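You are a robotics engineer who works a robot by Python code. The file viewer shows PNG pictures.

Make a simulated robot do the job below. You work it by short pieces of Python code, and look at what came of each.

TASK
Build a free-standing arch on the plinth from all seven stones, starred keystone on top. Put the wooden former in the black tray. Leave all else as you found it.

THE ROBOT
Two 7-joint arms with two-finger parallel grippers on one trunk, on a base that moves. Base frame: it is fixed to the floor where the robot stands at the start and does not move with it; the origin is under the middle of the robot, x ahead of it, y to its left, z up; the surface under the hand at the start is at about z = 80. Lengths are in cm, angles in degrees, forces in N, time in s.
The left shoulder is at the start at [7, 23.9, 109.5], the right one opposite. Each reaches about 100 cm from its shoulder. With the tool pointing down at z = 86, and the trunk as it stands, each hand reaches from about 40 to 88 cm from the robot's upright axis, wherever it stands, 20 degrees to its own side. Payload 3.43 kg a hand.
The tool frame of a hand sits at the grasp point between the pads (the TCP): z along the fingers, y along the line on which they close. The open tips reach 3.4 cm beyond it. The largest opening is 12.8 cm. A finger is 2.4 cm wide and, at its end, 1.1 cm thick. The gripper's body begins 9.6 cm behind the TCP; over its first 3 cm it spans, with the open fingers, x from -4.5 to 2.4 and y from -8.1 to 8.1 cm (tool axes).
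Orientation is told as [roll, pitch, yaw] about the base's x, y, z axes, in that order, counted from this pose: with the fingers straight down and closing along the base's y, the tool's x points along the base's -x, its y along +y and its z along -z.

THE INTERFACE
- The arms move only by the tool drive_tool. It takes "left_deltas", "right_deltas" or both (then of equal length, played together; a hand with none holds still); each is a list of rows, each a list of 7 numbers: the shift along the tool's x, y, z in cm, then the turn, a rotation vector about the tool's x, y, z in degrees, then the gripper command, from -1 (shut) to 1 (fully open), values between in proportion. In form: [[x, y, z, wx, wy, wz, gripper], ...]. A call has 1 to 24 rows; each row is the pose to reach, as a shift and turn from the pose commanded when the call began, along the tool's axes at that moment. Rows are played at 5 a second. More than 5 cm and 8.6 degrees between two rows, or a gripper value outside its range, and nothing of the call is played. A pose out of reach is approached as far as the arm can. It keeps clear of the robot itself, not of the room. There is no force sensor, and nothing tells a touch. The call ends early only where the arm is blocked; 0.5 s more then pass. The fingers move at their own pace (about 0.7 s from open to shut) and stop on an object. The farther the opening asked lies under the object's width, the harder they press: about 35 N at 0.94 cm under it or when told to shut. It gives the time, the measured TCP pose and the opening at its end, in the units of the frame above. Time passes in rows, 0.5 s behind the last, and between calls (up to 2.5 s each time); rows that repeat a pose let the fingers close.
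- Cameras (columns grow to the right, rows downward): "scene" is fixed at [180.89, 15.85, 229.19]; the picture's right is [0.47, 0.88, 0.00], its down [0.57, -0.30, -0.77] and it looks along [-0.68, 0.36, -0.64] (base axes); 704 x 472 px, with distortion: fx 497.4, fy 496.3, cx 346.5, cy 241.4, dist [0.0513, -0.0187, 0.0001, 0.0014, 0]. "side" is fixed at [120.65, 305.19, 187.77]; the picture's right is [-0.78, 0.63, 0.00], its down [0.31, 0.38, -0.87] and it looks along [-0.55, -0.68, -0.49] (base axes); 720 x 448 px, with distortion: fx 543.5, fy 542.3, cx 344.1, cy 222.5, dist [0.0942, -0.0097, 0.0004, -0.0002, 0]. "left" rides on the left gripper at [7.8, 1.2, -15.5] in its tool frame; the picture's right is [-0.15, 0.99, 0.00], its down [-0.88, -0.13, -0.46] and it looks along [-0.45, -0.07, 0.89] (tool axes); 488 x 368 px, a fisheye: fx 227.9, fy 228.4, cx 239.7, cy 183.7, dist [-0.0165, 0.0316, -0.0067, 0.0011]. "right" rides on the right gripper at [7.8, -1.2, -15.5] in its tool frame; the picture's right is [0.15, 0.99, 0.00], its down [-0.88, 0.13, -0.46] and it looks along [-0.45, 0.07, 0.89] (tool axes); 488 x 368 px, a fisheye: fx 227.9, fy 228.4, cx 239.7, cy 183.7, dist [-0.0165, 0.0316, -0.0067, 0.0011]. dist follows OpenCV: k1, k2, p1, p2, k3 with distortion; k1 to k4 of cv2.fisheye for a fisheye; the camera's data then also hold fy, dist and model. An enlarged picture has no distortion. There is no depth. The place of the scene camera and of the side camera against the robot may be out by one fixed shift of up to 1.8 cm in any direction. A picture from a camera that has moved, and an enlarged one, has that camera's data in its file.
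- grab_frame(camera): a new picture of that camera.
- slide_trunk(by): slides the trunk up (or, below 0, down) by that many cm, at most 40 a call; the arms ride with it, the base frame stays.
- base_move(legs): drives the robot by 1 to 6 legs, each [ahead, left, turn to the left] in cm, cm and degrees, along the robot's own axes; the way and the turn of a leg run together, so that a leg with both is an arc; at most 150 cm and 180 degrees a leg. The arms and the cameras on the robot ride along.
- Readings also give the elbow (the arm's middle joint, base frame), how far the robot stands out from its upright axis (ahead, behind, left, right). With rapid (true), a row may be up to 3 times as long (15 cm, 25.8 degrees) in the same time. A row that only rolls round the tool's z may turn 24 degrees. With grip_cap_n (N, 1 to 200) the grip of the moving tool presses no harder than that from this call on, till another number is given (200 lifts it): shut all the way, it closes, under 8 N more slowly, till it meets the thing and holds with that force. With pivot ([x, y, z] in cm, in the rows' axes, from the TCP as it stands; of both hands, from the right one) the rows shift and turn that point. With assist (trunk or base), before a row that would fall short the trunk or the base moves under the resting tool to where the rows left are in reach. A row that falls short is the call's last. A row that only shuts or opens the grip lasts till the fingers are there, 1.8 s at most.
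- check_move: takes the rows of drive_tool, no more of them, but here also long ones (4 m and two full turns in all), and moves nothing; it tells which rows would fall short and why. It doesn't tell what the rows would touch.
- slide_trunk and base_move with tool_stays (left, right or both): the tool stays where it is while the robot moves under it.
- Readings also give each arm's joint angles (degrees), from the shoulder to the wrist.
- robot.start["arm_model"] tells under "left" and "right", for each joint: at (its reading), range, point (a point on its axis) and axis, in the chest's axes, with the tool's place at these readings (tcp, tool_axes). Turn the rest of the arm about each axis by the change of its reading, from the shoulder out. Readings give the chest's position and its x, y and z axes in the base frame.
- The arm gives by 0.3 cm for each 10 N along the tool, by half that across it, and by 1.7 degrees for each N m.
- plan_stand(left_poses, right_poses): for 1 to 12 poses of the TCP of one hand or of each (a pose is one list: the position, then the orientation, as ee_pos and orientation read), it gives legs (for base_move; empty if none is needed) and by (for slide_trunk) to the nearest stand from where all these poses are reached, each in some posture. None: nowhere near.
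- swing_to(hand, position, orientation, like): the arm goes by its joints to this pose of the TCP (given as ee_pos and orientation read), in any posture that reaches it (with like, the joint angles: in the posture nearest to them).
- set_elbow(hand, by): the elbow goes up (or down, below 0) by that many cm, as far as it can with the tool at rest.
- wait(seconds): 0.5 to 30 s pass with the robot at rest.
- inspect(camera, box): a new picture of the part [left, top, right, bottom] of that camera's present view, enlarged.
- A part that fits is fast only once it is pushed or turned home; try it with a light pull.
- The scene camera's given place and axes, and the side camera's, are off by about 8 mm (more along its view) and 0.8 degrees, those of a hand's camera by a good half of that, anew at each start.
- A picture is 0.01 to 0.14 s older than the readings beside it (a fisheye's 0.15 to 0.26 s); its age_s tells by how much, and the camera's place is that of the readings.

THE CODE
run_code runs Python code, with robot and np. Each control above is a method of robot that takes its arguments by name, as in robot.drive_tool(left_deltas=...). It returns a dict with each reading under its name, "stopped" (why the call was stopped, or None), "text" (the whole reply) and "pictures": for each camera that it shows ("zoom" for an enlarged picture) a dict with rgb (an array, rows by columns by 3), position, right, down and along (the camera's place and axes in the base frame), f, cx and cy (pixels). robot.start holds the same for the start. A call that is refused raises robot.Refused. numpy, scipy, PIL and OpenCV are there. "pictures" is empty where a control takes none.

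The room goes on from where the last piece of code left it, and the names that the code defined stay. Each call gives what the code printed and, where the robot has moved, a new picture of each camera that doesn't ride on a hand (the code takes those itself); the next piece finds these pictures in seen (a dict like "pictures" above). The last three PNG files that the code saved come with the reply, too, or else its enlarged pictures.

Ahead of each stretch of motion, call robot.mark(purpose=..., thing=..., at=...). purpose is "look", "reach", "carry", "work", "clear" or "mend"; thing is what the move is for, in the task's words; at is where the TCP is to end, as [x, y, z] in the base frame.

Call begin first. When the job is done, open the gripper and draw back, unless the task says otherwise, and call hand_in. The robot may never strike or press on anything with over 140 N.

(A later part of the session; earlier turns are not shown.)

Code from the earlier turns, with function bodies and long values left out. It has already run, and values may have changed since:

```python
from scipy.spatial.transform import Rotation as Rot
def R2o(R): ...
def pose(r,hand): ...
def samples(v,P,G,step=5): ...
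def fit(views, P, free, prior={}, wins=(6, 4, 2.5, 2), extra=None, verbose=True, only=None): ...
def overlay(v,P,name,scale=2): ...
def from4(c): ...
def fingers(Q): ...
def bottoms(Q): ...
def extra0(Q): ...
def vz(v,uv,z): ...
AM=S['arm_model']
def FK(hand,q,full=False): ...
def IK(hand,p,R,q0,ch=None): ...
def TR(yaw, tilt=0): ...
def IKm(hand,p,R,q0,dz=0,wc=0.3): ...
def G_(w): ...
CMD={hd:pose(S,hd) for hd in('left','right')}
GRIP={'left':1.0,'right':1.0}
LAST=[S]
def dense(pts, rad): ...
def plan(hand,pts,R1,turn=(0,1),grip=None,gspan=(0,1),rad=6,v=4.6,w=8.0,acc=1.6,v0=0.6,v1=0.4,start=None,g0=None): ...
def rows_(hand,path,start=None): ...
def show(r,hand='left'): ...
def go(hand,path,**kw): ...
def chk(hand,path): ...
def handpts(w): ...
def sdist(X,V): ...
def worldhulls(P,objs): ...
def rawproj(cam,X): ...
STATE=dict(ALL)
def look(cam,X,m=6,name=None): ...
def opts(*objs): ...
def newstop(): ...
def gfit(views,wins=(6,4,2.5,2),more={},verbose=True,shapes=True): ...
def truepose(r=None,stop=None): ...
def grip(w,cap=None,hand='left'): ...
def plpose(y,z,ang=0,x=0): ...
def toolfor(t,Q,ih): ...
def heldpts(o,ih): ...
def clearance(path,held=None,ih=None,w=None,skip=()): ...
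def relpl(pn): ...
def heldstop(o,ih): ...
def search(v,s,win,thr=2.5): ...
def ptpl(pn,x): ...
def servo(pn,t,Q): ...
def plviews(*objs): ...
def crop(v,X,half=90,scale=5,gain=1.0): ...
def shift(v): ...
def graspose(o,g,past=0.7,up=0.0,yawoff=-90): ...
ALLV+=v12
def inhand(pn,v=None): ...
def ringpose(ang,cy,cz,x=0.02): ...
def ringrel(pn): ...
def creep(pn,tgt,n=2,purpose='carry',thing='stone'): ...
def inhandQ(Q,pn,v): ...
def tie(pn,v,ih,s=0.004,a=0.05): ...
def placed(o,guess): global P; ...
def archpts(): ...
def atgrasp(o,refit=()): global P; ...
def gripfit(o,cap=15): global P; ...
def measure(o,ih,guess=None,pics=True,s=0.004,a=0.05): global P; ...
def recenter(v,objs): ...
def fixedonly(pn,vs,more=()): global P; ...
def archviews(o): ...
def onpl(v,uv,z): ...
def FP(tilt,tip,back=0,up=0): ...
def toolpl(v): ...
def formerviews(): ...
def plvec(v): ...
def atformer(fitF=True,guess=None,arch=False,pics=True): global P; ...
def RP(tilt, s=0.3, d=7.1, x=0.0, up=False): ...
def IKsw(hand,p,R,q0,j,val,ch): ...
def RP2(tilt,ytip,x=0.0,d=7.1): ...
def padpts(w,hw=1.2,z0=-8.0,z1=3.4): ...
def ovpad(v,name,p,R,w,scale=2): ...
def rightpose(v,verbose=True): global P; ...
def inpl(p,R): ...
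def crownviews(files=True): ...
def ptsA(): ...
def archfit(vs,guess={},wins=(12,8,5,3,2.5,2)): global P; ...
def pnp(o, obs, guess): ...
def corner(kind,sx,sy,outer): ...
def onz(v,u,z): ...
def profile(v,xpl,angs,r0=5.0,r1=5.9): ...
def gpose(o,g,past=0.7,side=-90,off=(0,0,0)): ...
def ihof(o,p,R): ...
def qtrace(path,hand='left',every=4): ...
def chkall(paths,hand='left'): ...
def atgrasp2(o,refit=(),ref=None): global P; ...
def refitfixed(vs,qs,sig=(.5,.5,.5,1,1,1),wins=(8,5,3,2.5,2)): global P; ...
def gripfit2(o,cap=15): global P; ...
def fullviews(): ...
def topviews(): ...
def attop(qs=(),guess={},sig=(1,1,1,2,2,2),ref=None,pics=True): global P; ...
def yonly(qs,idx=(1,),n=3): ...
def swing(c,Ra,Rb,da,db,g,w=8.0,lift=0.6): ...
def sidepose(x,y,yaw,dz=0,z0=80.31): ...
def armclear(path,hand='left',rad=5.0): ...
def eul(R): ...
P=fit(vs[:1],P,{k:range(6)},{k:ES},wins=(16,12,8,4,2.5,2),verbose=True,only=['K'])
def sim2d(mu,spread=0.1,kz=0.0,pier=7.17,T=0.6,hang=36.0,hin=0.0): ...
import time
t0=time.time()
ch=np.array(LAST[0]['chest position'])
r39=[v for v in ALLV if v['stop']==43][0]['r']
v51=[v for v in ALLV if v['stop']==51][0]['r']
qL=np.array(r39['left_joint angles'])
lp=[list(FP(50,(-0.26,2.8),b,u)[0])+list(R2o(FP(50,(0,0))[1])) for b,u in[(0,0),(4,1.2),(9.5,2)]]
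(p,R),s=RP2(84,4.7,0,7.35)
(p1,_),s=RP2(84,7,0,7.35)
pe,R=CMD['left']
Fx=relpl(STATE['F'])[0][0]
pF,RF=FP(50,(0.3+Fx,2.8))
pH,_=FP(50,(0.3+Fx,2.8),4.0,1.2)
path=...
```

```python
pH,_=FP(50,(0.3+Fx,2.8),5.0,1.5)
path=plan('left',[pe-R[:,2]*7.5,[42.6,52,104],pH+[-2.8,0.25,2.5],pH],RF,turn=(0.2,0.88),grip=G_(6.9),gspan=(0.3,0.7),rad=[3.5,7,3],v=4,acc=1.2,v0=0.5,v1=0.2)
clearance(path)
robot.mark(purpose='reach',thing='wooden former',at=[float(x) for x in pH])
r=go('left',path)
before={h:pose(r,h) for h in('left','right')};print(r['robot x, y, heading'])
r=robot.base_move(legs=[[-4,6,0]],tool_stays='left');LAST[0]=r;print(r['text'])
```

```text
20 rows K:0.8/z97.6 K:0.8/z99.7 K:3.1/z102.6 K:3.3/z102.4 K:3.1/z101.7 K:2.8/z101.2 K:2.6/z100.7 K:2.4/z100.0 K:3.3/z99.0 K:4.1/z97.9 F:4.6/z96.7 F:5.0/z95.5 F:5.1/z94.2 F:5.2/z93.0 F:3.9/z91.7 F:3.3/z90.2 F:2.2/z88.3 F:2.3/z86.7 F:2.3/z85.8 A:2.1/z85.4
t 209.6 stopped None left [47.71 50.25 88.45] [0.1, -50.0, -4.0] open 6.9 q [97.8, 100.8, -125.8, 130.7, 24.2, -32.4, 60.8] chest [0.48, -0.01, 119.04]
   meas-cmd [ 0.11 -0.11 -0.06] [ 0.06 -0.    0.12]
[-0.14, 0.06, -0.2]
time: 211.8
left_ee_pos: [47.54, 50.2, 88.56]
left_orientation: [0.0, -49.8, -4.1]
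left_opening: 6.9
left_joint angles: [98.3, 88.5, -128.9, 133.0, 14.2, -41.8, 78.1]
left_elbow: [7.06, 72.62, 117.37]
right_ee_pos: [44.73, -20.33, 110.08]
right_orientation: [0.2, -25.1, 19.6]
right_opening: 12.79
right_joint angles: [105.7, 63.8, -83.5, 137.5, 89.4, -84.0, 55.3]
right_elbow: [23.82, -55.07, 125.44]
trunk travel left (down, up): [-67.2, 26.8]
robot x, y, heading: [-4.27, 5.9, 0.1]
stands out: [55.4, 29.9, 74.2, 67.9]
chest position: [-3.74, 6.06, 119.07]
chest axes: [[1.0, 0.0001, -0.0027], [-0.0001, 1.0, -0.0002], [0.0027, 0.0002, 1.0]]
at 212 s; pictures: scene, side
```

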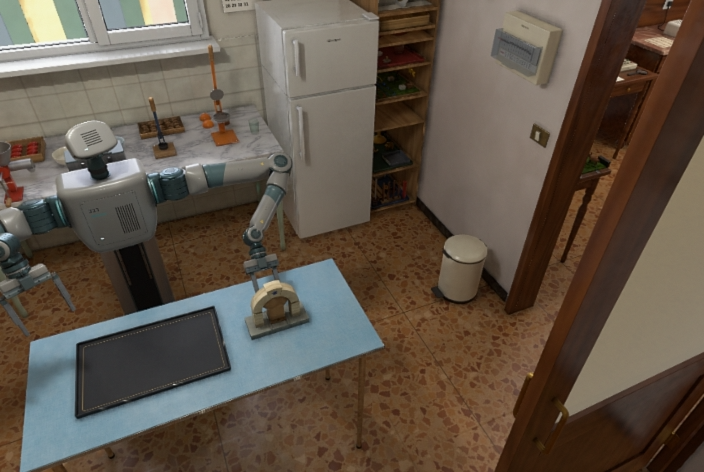

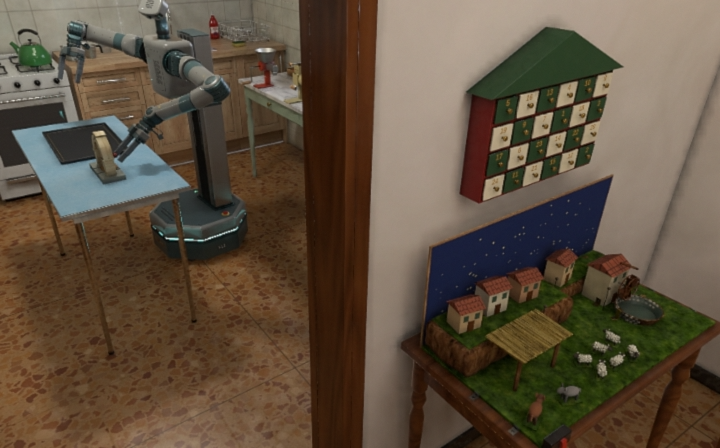

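```python
CMD['right']=(CMD['right'][0]+np.array([-4.1,5.95,0.05]),CMD['right'][1])
vs=atformer(arch=True)
```

```text
left90  A:51/0.42 B:65/0.16 V2:11/0.48 PL:72/0.27 F:162/0.36
left90  A:45/0.36 B:44/0.31 V2:7/0.30 PL:175/0.15 F:109/0.30
scene90  A:162/0.33 B:126/0.24 K:121/0.38 V1:73/0.54 V2:99/0.31 V3:88/0.35 V4:99/0.32 PL:177/0.34 F:161/0.63
side90  A:80/0.16 B:153/0.31 K:75/0.18 V1:88/0.27 V2:28/0.10 V3:73/0.12 V4:34/0.49 PL:151/0.25 F:75/0.35
e_left_90 [-0.36 -0.05 -0.1  -0.02  0.07  0.03] +- [0.02 0.01 0.01 0.05 0.09 0.08]
F_90 [54.88 49.86 82.02  0.04  0.12 -3.97] +- [0.02 0.01 0.01 0.09 0.16 0.21]
pads centre [-6.31 -0.06  5.02] y axis (deg) [-0.06 -0.04] tilt 49.73743801277714
former (array([-0.57, -0.01, -0.  ]), array([0.04, 0.12, 0.08]))
   A (array([-0.03, -7.14,  8.01]), array([-0.01, -0.01,  0.14]))
   V3 x 0.04 centre y 0.06 z 8.09 ang 35.50 pitch -0.13 yaw 0.04
   V4 x 0.07 centre y -0.07 z 8.09 ang -35.59 pitch -0.02 yaw -0.03
   K x -0.07 centre y -0.04 z 8.03 ang 0.08 pitch -0.17 yaw -0.01
   V2 x -0.01 centre y -0.10 z 8.09 ang -72.04 pitch -0.03 yaw 0.08
   V1 x 0.01 centre y 0.09 z 8.13 ang 72.10 pitch -0.13 yaw -0.26
   B (array([0.05, 7.19, 8.02]), array([-0.02, -0.1 ,  0.3 ]))
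at 212 s; pictures: o1.png, o2.png, o3.png
```

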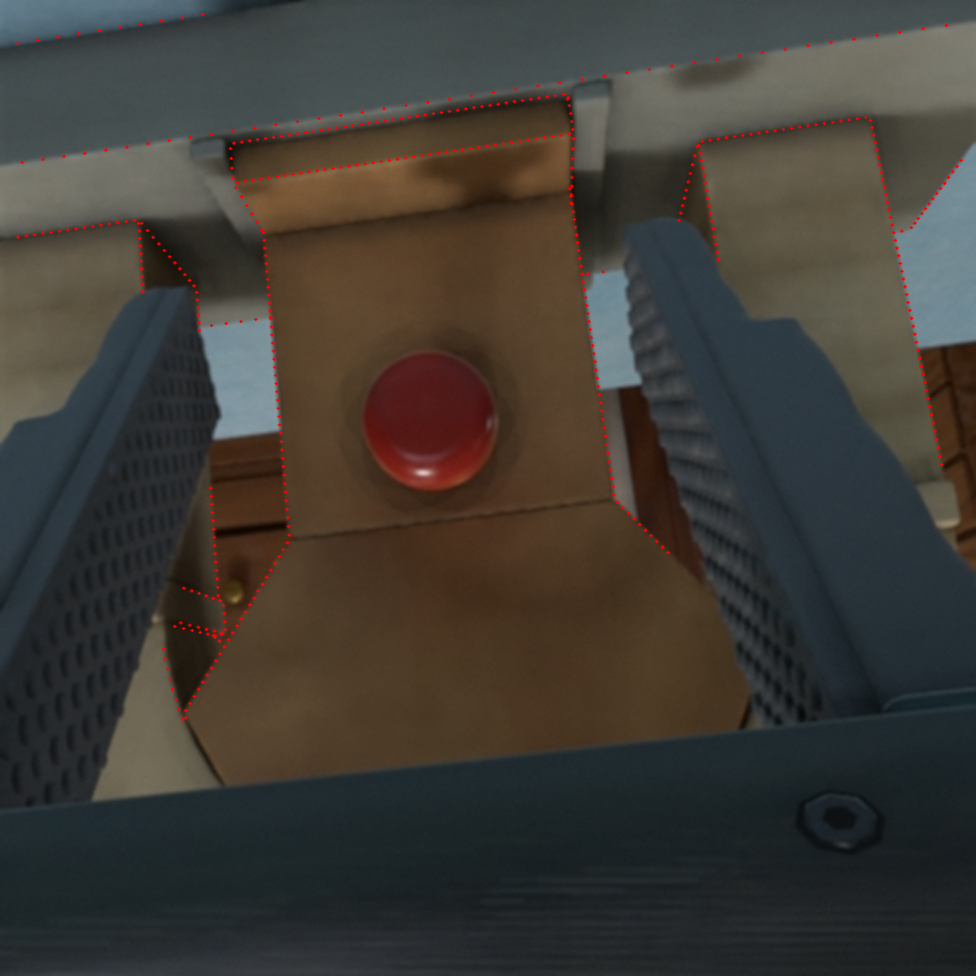

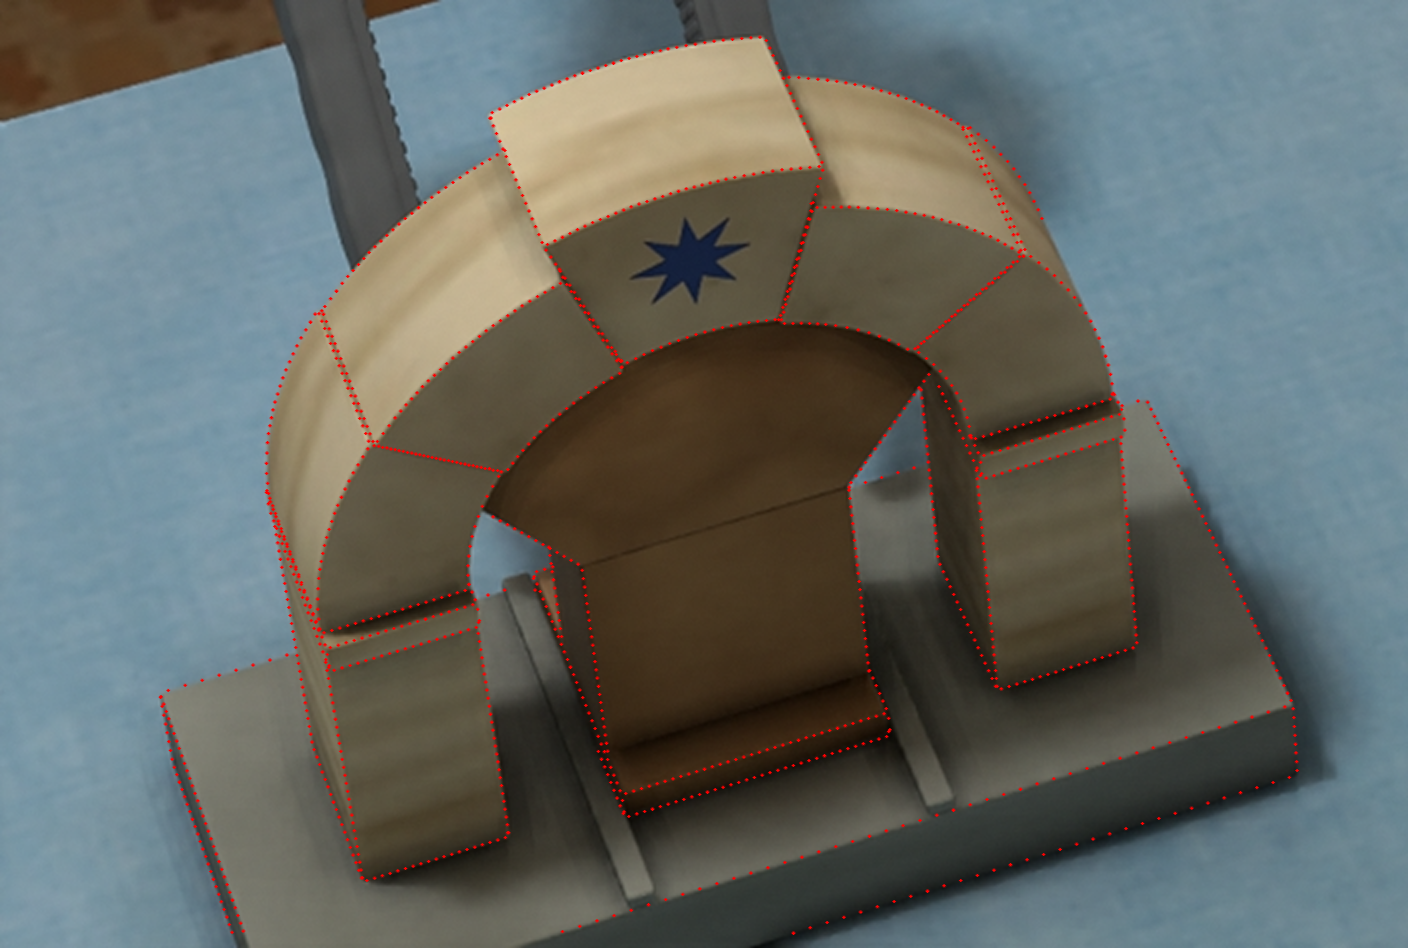

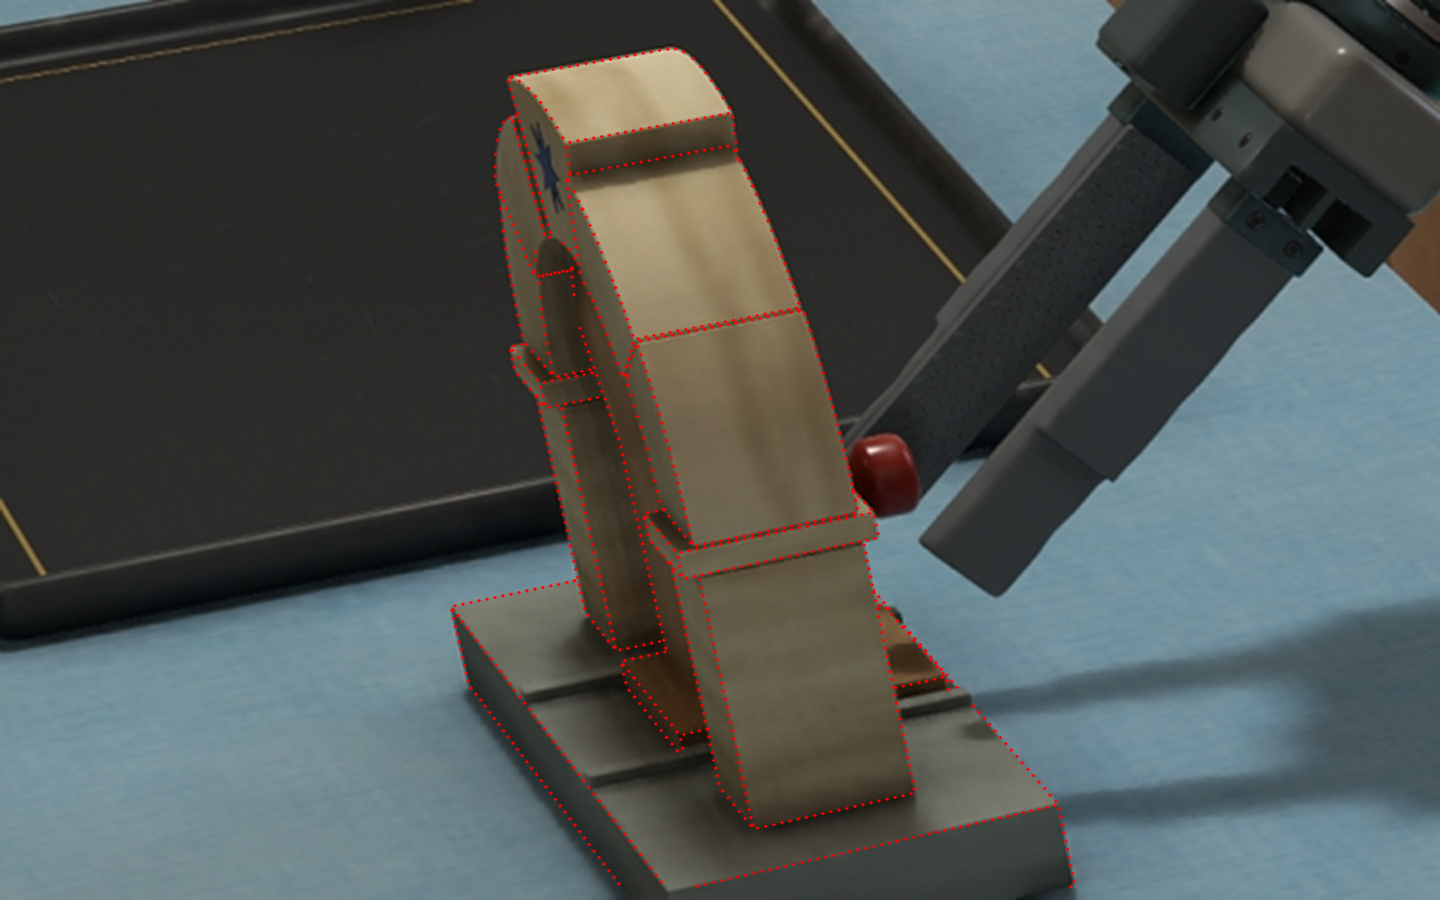

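```python
TL=84
p1,R1=RP(TL,-10.5,d=7.35,x=0.0);pm=RP(TL,-24,d=8,x=0.0)[0]
path=plan('right',[np.array([50,0,108.]),pm,p1],R1,turn=(0,0.85),grip=G_(6.6),gspan=(0.2,0.8),rad=15)
chk('right',path);clearance(path[-5:]);qtrace(path,'right',every=3)
(p2,R2),s=RP2(TL,4.6,x=0,d=7.35);pth2=plan('right',[p2],R2,v=1.8,acc=0.8,v0=0.5,v1=0.3,start=(p1,R1),g0=G_(6.6));chkall([path,pth2],'right');clearance(pth2)
```

```text
18 rows: every row is in reach
5 rows V4:8.0/z91.4 V2:5.0/z90.8 V2:2.6/z90.3 V4:1.3/z90.1 V4:1.1/z89.9
0 [ 45.2 -18.8 109.9] [105.  61. -84. 137.  88. -83.  56.] 0.0 elbow [ 25. -54. 125.] wrist [ 36. -23. 131.]
3 [ 47.9  -7.8 108.7] [ 98.  52. -83. 136.  77. -71.  59.] 0.0 elbow [ 32. -50. 124.] wrist [ 37. -17. 128.]
6 [ 50.3   3.8 106.6] [ 87.  43. -83. 132.  60. -52.  53.] 0.0 elbow [ 36. -45. 118.] wrist [ 40. -12. 121.]
9 [ 52.1  14.9 103.9] [ 77.  34. -85. 120.  50. -29.  39.] 0.0 elbow [ 39. -39. 111.] wrist [ 45.  -6. 112.]
12 [ 53.7  27.6 100.8] [ 79.  18. -98.  99.  49.   2.  30.] 0.0 elbow [ 44. -28. 111.] wrist [ 51.   4. 104.]
15 [54.6 37.7 98.9] [  78.    3. -102.   82.   48.    9.   31.] 0.0 elbow [ 45. -17. 110.] wrist [ 53.  14. 101.]
17 [54.8 40.2 98.5] [  78.   -0. -103.   78.   48.   10.   32.] 0.0 elbow [ 45. -15. 110.] wrist [ 53.  17. 101.]
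26 rows: every row is in reach
8 rows V4:1.1/z89.9 K:1.1/z89.7 K:1.1/z89.5 F:1.0/z89.3 F:1.0/z89.1 F:1.0/z89.0 F:1.0/z88.9 F:1.0/z88.8
at 212 s; pictures: scene, side
```

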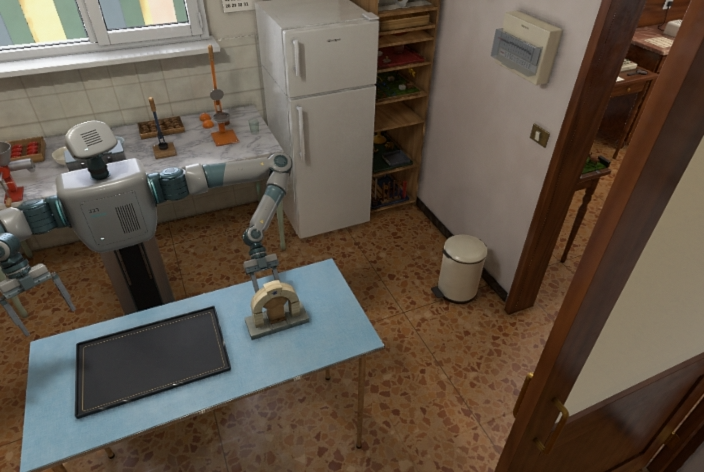

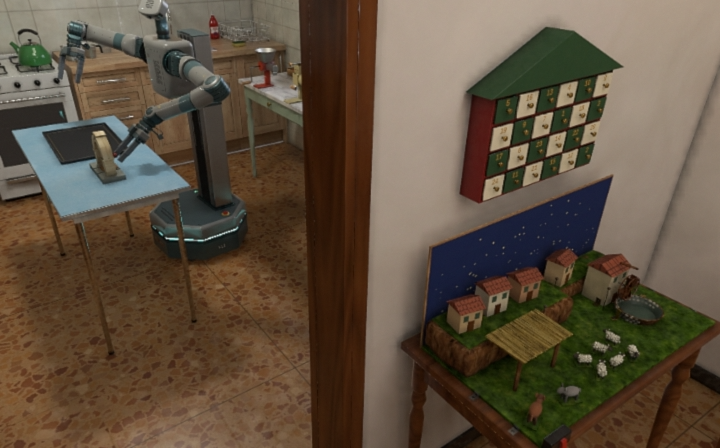

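```python
p1,R1=RP(TL,-11.0,d=7.35,x=0.0);pm=RP(TL,-24,d=8,x=0.0)[0]
path=plan('right',[np.array([50,0,108.]),pm,p1],R1,turn=(0,0.8),grip=G_(7.5),gspan=(0.2,0.8),rad=15,acc=1.3)
robot.mark(purpose='reach',thing='three top stones of the arch (to steady them)',at=[float(x) for x in p2])
r=go('right',path);print(r['text'])
def rightpose(v,verbose=True):
    global P
    k='e_right_%s'%v['stop'];P[k]=np.zeros(6)
    P=fit([v],P,{k:range(6)},{k:(np.zeros(6),[.3,.3,.3,.25,.25,.25])},wins=(16,12,8,4,2.5,2),verbose=verbose,only=['PL','A','V2','V4'])
    p,R=pose(v['r'],'right');e=P[k];p=p+e[:3];R=Rot.from_rotvec(np.radians(e[3:])).as_matrix()@R
    return p,R
def showright(vs):
    pa,Ra=rightpose(vs[2])
    for nm,(p,R) in(('true',(pa,Ra)),('read',pose(LAST[0],'right')),('cmd',CMD['right'])):
        a,A=inpl(p,R);print(nm,a,'y axis deg (y,z)',np.degrees(A[:,1])[1:],'tilt',np.round(np.degrees(np.arcsin(A[2,2])),2))
    w=LAST[0]['right_opening']
    for i,v in enumerate(vs[:2]): ovpad(v,'o%d.png'%(i+1),pa,Ra,w)
    ovpad(vs[2],'o3.png',pa,Ra,w);return pa,Ra
vs=crownviews(False);pa,Ra=showright(vs)
```

```text
t 217.3 stopped None right [54.99 39.45 98.73] [-1.9, -84.0, 87.7] open 7.56 q [78.6, 1.5, -102.2, 80.7, 53.5, 9.1, 25.9] chest [-3.65, 6.14, 119.22]
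   meas-cmd [ 0.26 -0.23  0.19] [-0.01 -0.2  -0.14]
time: 217.3
left_ee_pos: [47.6, 50.31, 88.4]
left_orientation: [-0.1, -49.8, -4.0]
left_opening: 6.9
left_joint angles: [98.3, 88.5, -129.0, 133.3, 14.0, -42.0, 78.3]
left_elbow: [6.86, 72.62, 117.8]
right_ee_pos: [54.99, 39.45, 98.73]
right_orientation: [-1.9, -84.0, 87.7]
right_opening: 7.56
right_joint angles: [78.6, 1.5, -102.2, 80.7, 53.5, 9.1, 25.9]
right_elbow: [44.87, -16.09, 110.06]
right joints allow a turn about the tool's z of: [160.0, -310.0]
trunk travel left (down, up): [-67.2, 26.8]
robot x, y, heading: [-4.26, 5.9, 0.1]
stands out: [64.7, 29.9, 74.4, 30.2]
chest position: [-3.65, 6.14, 119.22]
chest axes: [[1.0, 0.0001, -0.0034], [-0.0001, 1.0, -0.0024], [0.0034, 0.0024, 1.0]]
right91  A:115/0.29 V2:89/0.27 V4:51/0.71 PL:38/0.30
e_right_91 [ 0.01 -0.1  -0.23 -0.25  0.03  0.2 ] +- [0.02 0.03 0.01 0.09 0.09 0.09]
true [  0.29 -10.48  16.48] y axis deg (y,z) [-0.06 -0.18] tilt -6.25
read [  0.27 -10.38  16.7 ] y axis deg (y,z) [ 0.15 -0.2 ] tilt -6.0
cmd [  0.   -10.17  16.51] y axis deg (y,z) [0. 0.] tilt -6.0
at 217 s; pictures: scene, side, o1.png, o2.png, o3.png
```

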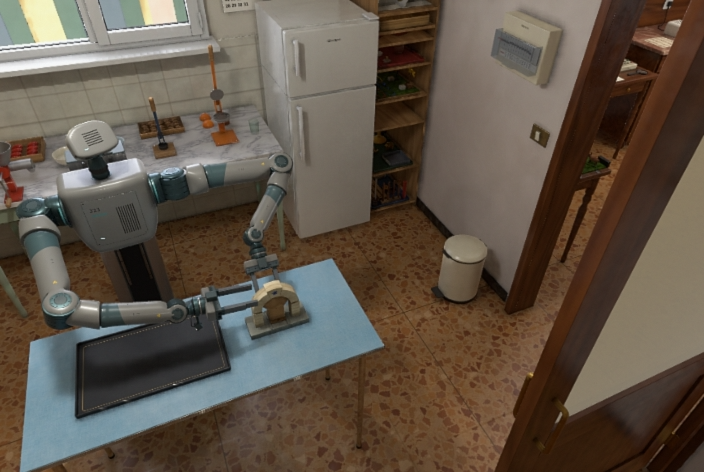

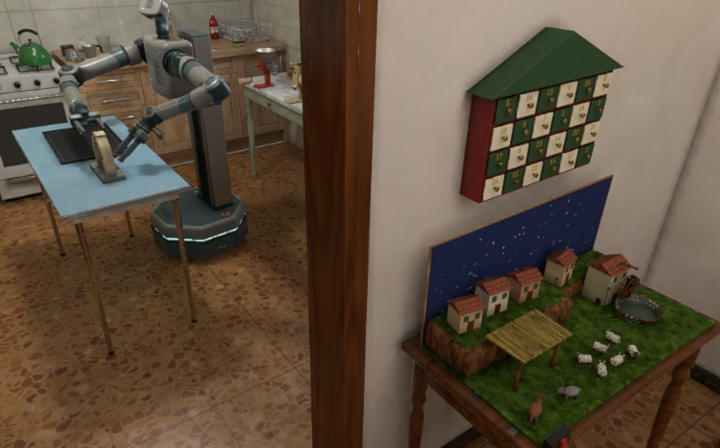

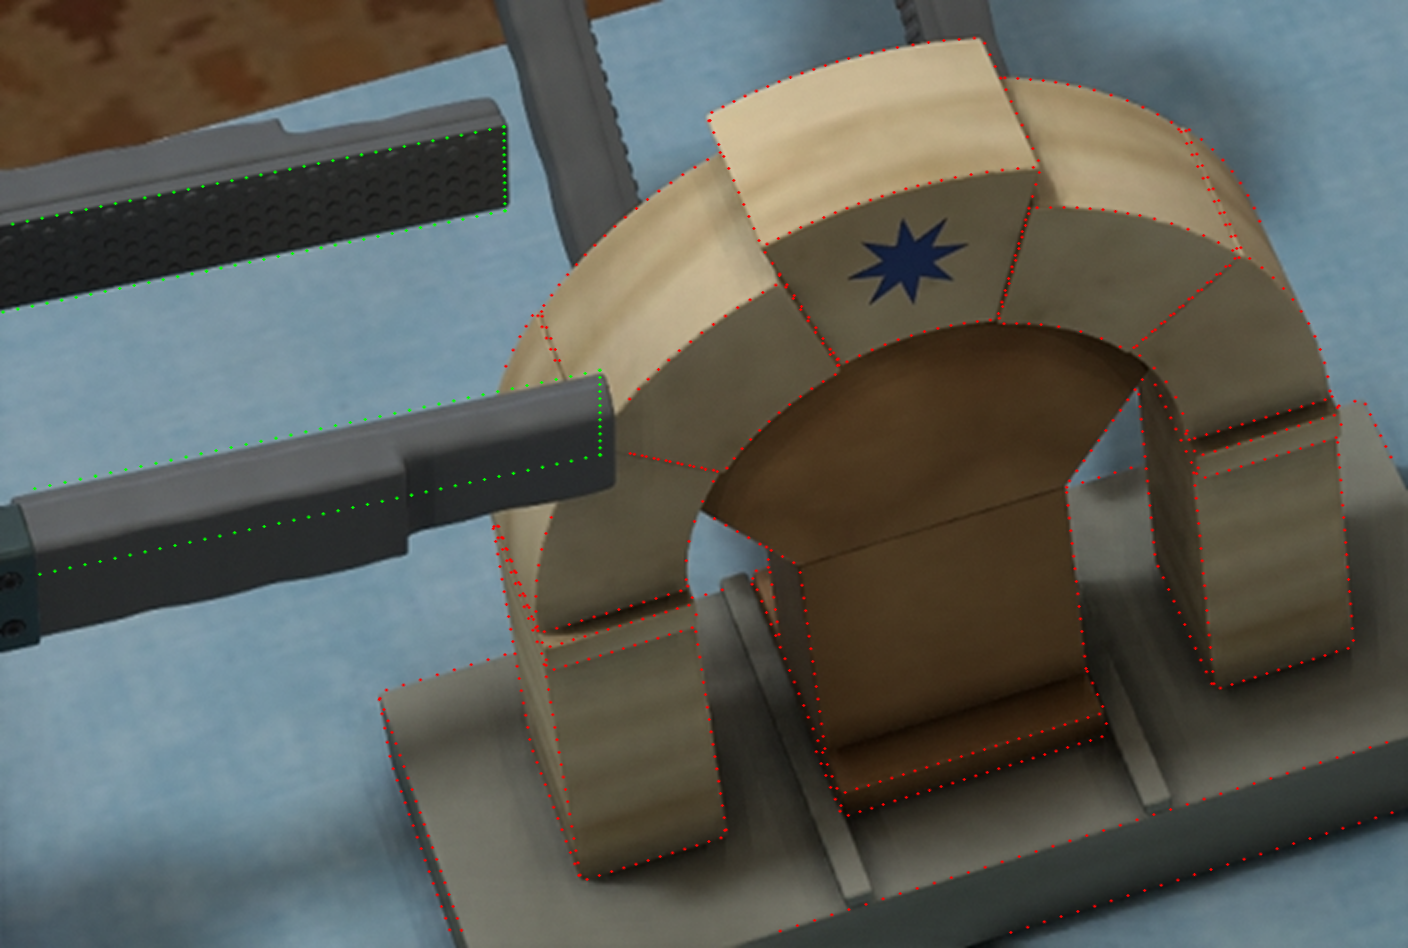

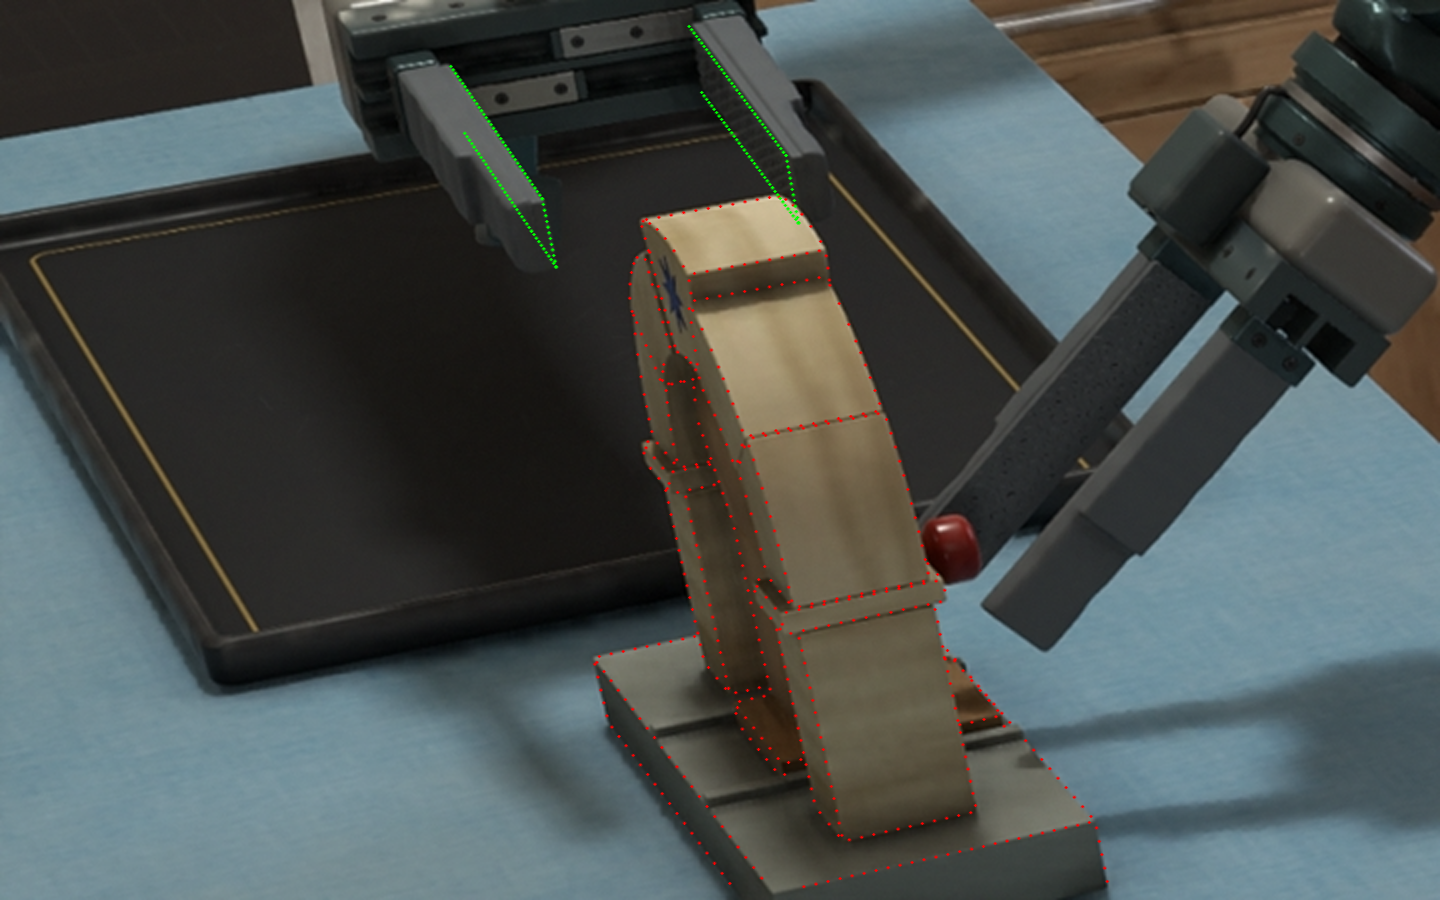

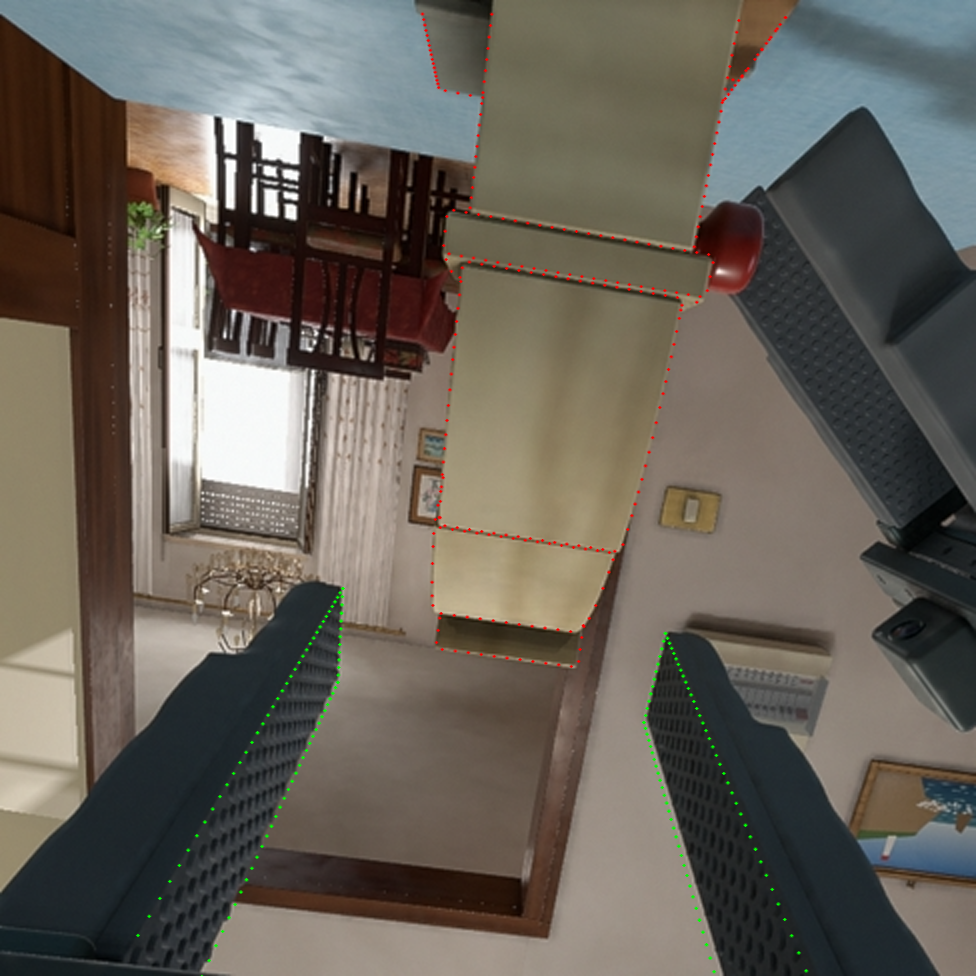

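```python
def go2(pl,pr,**kw):
    n=max(len(pl),len(pr));pl=pl+[pl[-1]]*(n-len(pl));pr=pr+[pr[-1]]*(n-len(pr));assert n<=24
    r=robot.drive_tool(left_deltas=rows_('left',pl),right_deltas=rows_('right',pr),**kw);LAST[0]=r
    for h,pp in(('left',pl),('right',pr)):
        CMD[h]=(pp[-1][0].copy(),pp[-1][1].copy());GRIP[h]=pp[-1][2];show(r,h)
    if r['stopped']: print(r['text']);raise RuntimeError('stopped')
    return r
vs=atformer(pics=False);pt,Rt=toolpl(vs[0]);padc=pt+2.2*Rt[:,2]+0.05*Rt[:,1]
d=np.array([-1.19,-0.01,3.57])-padc;print('left shift',d)
pc,Rc=CMD['left'];pF=pc+plvec(d)
pl=plan('left',[pF],Rc,v=1.1,acc=0.45,v0=0.4,v1=0.15)
(p2,R2),s=RP2(TL,4.6,x=0.0,d=7.3);p2=p2+plvec([-0.27,0.25,0.0]);R2=Rot.from_rotvec(plvec([0,np.radians(0.15),0])).as_matrix()@R2
print(np.degrees(inpl(p2,R2)[1][:,1]))
pr=plan('right',[p2],R2,v=1.8,acc=0.7,v0=0.5,v1=0.2,turn=(0,0.4),grip=G_(5.8),gspan=(0.3,1))
print(len(pl),len(pr))
```

```text
left92  A:46/0.45 B:63/0.29 V2:9/0.55 PL:69/0.31 F:160/0.31
left92  A:42/0.31 B:40/0.21 V2:4/0.09 PL:176/0.17 F:106/0.33
scene92  A:158/0.36 B:128/0.20 K:121/0.37 V1:73/0.54 V2:69/0.43 V3:88/0.32 V4:83/0.27 PL:179/0.34 F:162/0.65
side92  A:80/0.18 B:153/0.26 K:75/0.16 V1:88/0.30 V2:29/0.11 V3:73/0.11 V4:34/0.38 PL:151/0.25 F:73/0.38
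e_left_92 [-0.13 -0.07 -0.03 -0.04  0.07  0.01] +- [0.02 0.01 0.02 0.05 0.09 0.08]
F_92 [54.87 49.86 82.02  0.02  0.14 -3.82] +- [0.02 0.01 0.01 0.09 0.16 0.22]
pads centre [-6.29 -0.01  4.98] y axis (deg) [-0.04 -0.06] tilt 49.73849916990371
former (array([-0.58, -0.01, -0.  ]), array([0.02, 0.14, 0.22]))
left shift [ 5.1   0.   -1.41]
[-57.3    0.     0.15]
7 9
at 217 s; pictures: 646_zoom.png, 647_zoom.png, 648_zoom.png
```

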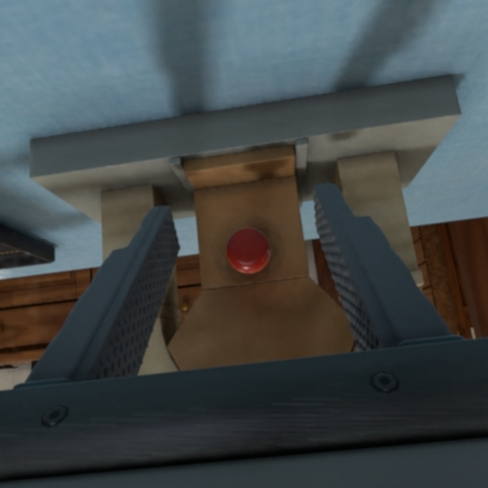

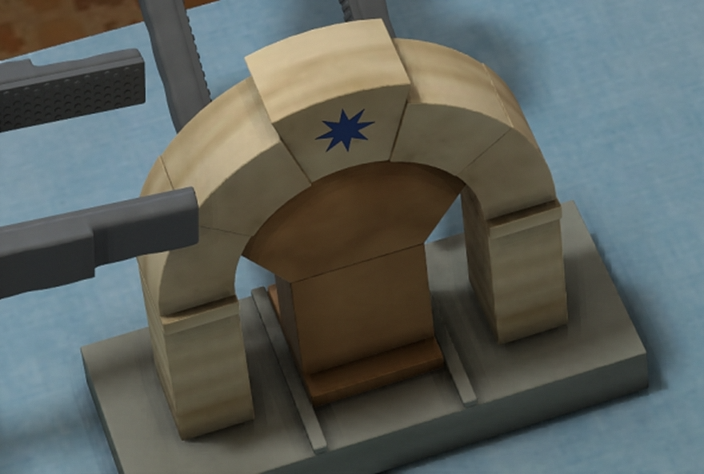

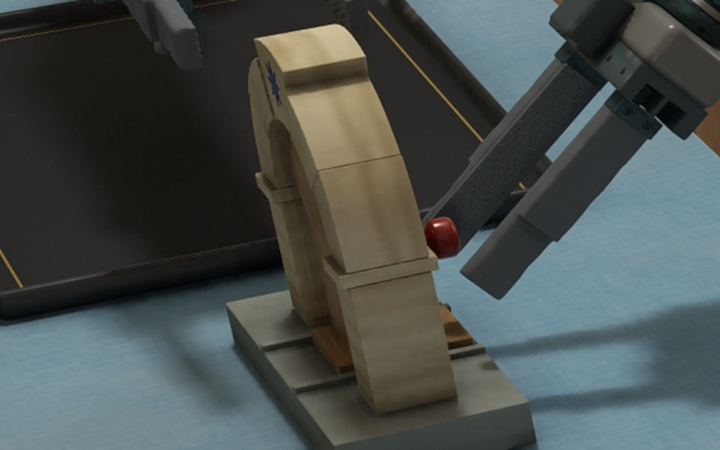

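```python
pr=plan('right',[p2],R2,v=1.8,acc=0.7,v0=0.5,v1=0.2,turn=(0,0.4))
pr=[(p,R,G_(7.5) if i<len(pr)-3 else G_(6.2)) for i,(p,R,g) in enumerate(pr)]
print(robot.check_move(left_deltas=rows_('left',pl+[pl[-1]]*(len(pr)-len(pl))),right_deltas=rows_('right',pr))['text'])
robot.mark(purpose='reach',thing='wooden former',at=[float(x) for x in pF])
r=go2(pl,pr)
vl=atformer(pics=False,arch=True)
vs=crownviews(False);pa,Ra=showright(vs)
```

```text
every row is in reach
t 219.5 stopped None left [52.65 49.9  87.14] [-0.1, -49.8, -4.0] open 6.9 q [92.7, 81.0, -123.5, 126.1, 14.2, -40.6, 81.9] chest [-3.64, 6.3, 118.85]
   meas-cmd [-0.04 -0.11  0.04] [-0.05  0.2  -0.03]
t 219.5 stopped None right [55.46 51.11 97.68] [-0.1, -84.0, 85.9] open 6.34 q [80.3, -16.9, -109.3, 57.4, 52.9, 16.2, 35.6] chest [-3.64, 6.3, 118.85]
   meas-cmd [ 0.18 -0.2   0.39] [-0.01 -0.16 -0.15]
left93  A:36/0.28 B:104/0.33 V1:8/1.23 PL:69/0.86 F:143/0.41
left93  A:41/0.22 B:66/0.23 V1:6/0.80 PL:170/0.32 F:86/0.54
scene93  A:104/0.30 B:128/0.30 K:88/0.33 V1:69/0.48 V2:17/0.67 V3:59/0.35 V4:21/0.23 PL:164/0.34 F:151/0.47
side93  A:80/0.19 B:153/0.28 K:69/0.28 V1:88/0.27 V2:17/0.13 V3:73/0.10 V4:8/0.44 PL:144/0.28 F:69/0.38
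e_left_93 [-0.23 -0.2  -0.18 -0.02  0.03 -0.02] +- [0.01 0.01 0.01 0.05 0.1  0.08]
F_93 [54.88 49.86 82.    0.07  0.1  -3.92] +- [0.02 0.01 0.01 0.12 0.19 0.21]
pads centre [-1.14 -0.02  3.53] y axis (deg) [-0.08 -0.06] tilt 49.713932443333825
former (array([-0.56, -0.01, -0.02]), array([0.07, 0.1 , 0.13]))
   A (array([-0.03, -7.13,  8.01]), array([ 0.05, -0.  ,  0.1 ]))
   V3 x 0.04 centre y 0.04 z 8.09 ang 35.52 pitch -0.18 yaw -0.06
   V4 x 0.10 centre y -0.06 z 8.13 ang -35.52 pitch -0.03 yaw 0.07
   K x -0.07 centre y -0.03 z 8.03 ang 0.07 pitch -0.17 yaw -0.00
   V2 x -0.00 centre y -0.08 z 8.10 ang -72.00 pitch 0.00 yaw 0.13
   V1 x 0.01 centre y 0.08 z 8.13 ang 72.10 pitch -0.10 yaw -0.25
   B (array([0.05, 7.19, 8.02]), array([-0.01, -0.08,  0.33]))
right94  A:173/0.51 V2:163/0.39 V4:41/0.58
e_right_94 [-0.01 -0.44 -0.22 -0.21 -0.11  0.14] +- [0.03 0.02 0.02 0.13 0.08 0.22]
true [-0.06  0.85 15.43] y axis deg (y,z) [ 0.01 -0.13] tilt -6.2
read [-0.08  1.28 15.65] y axis deg (y,z) [ 0.15 -0.01] tilt -6.0
cmd [-0.27  1.47 15.26] y axis deg (y,z) [0.   0.15] tilt -6.0
at 220 s; pictures: scene, side, o1.png, o2.png, o3.png
```

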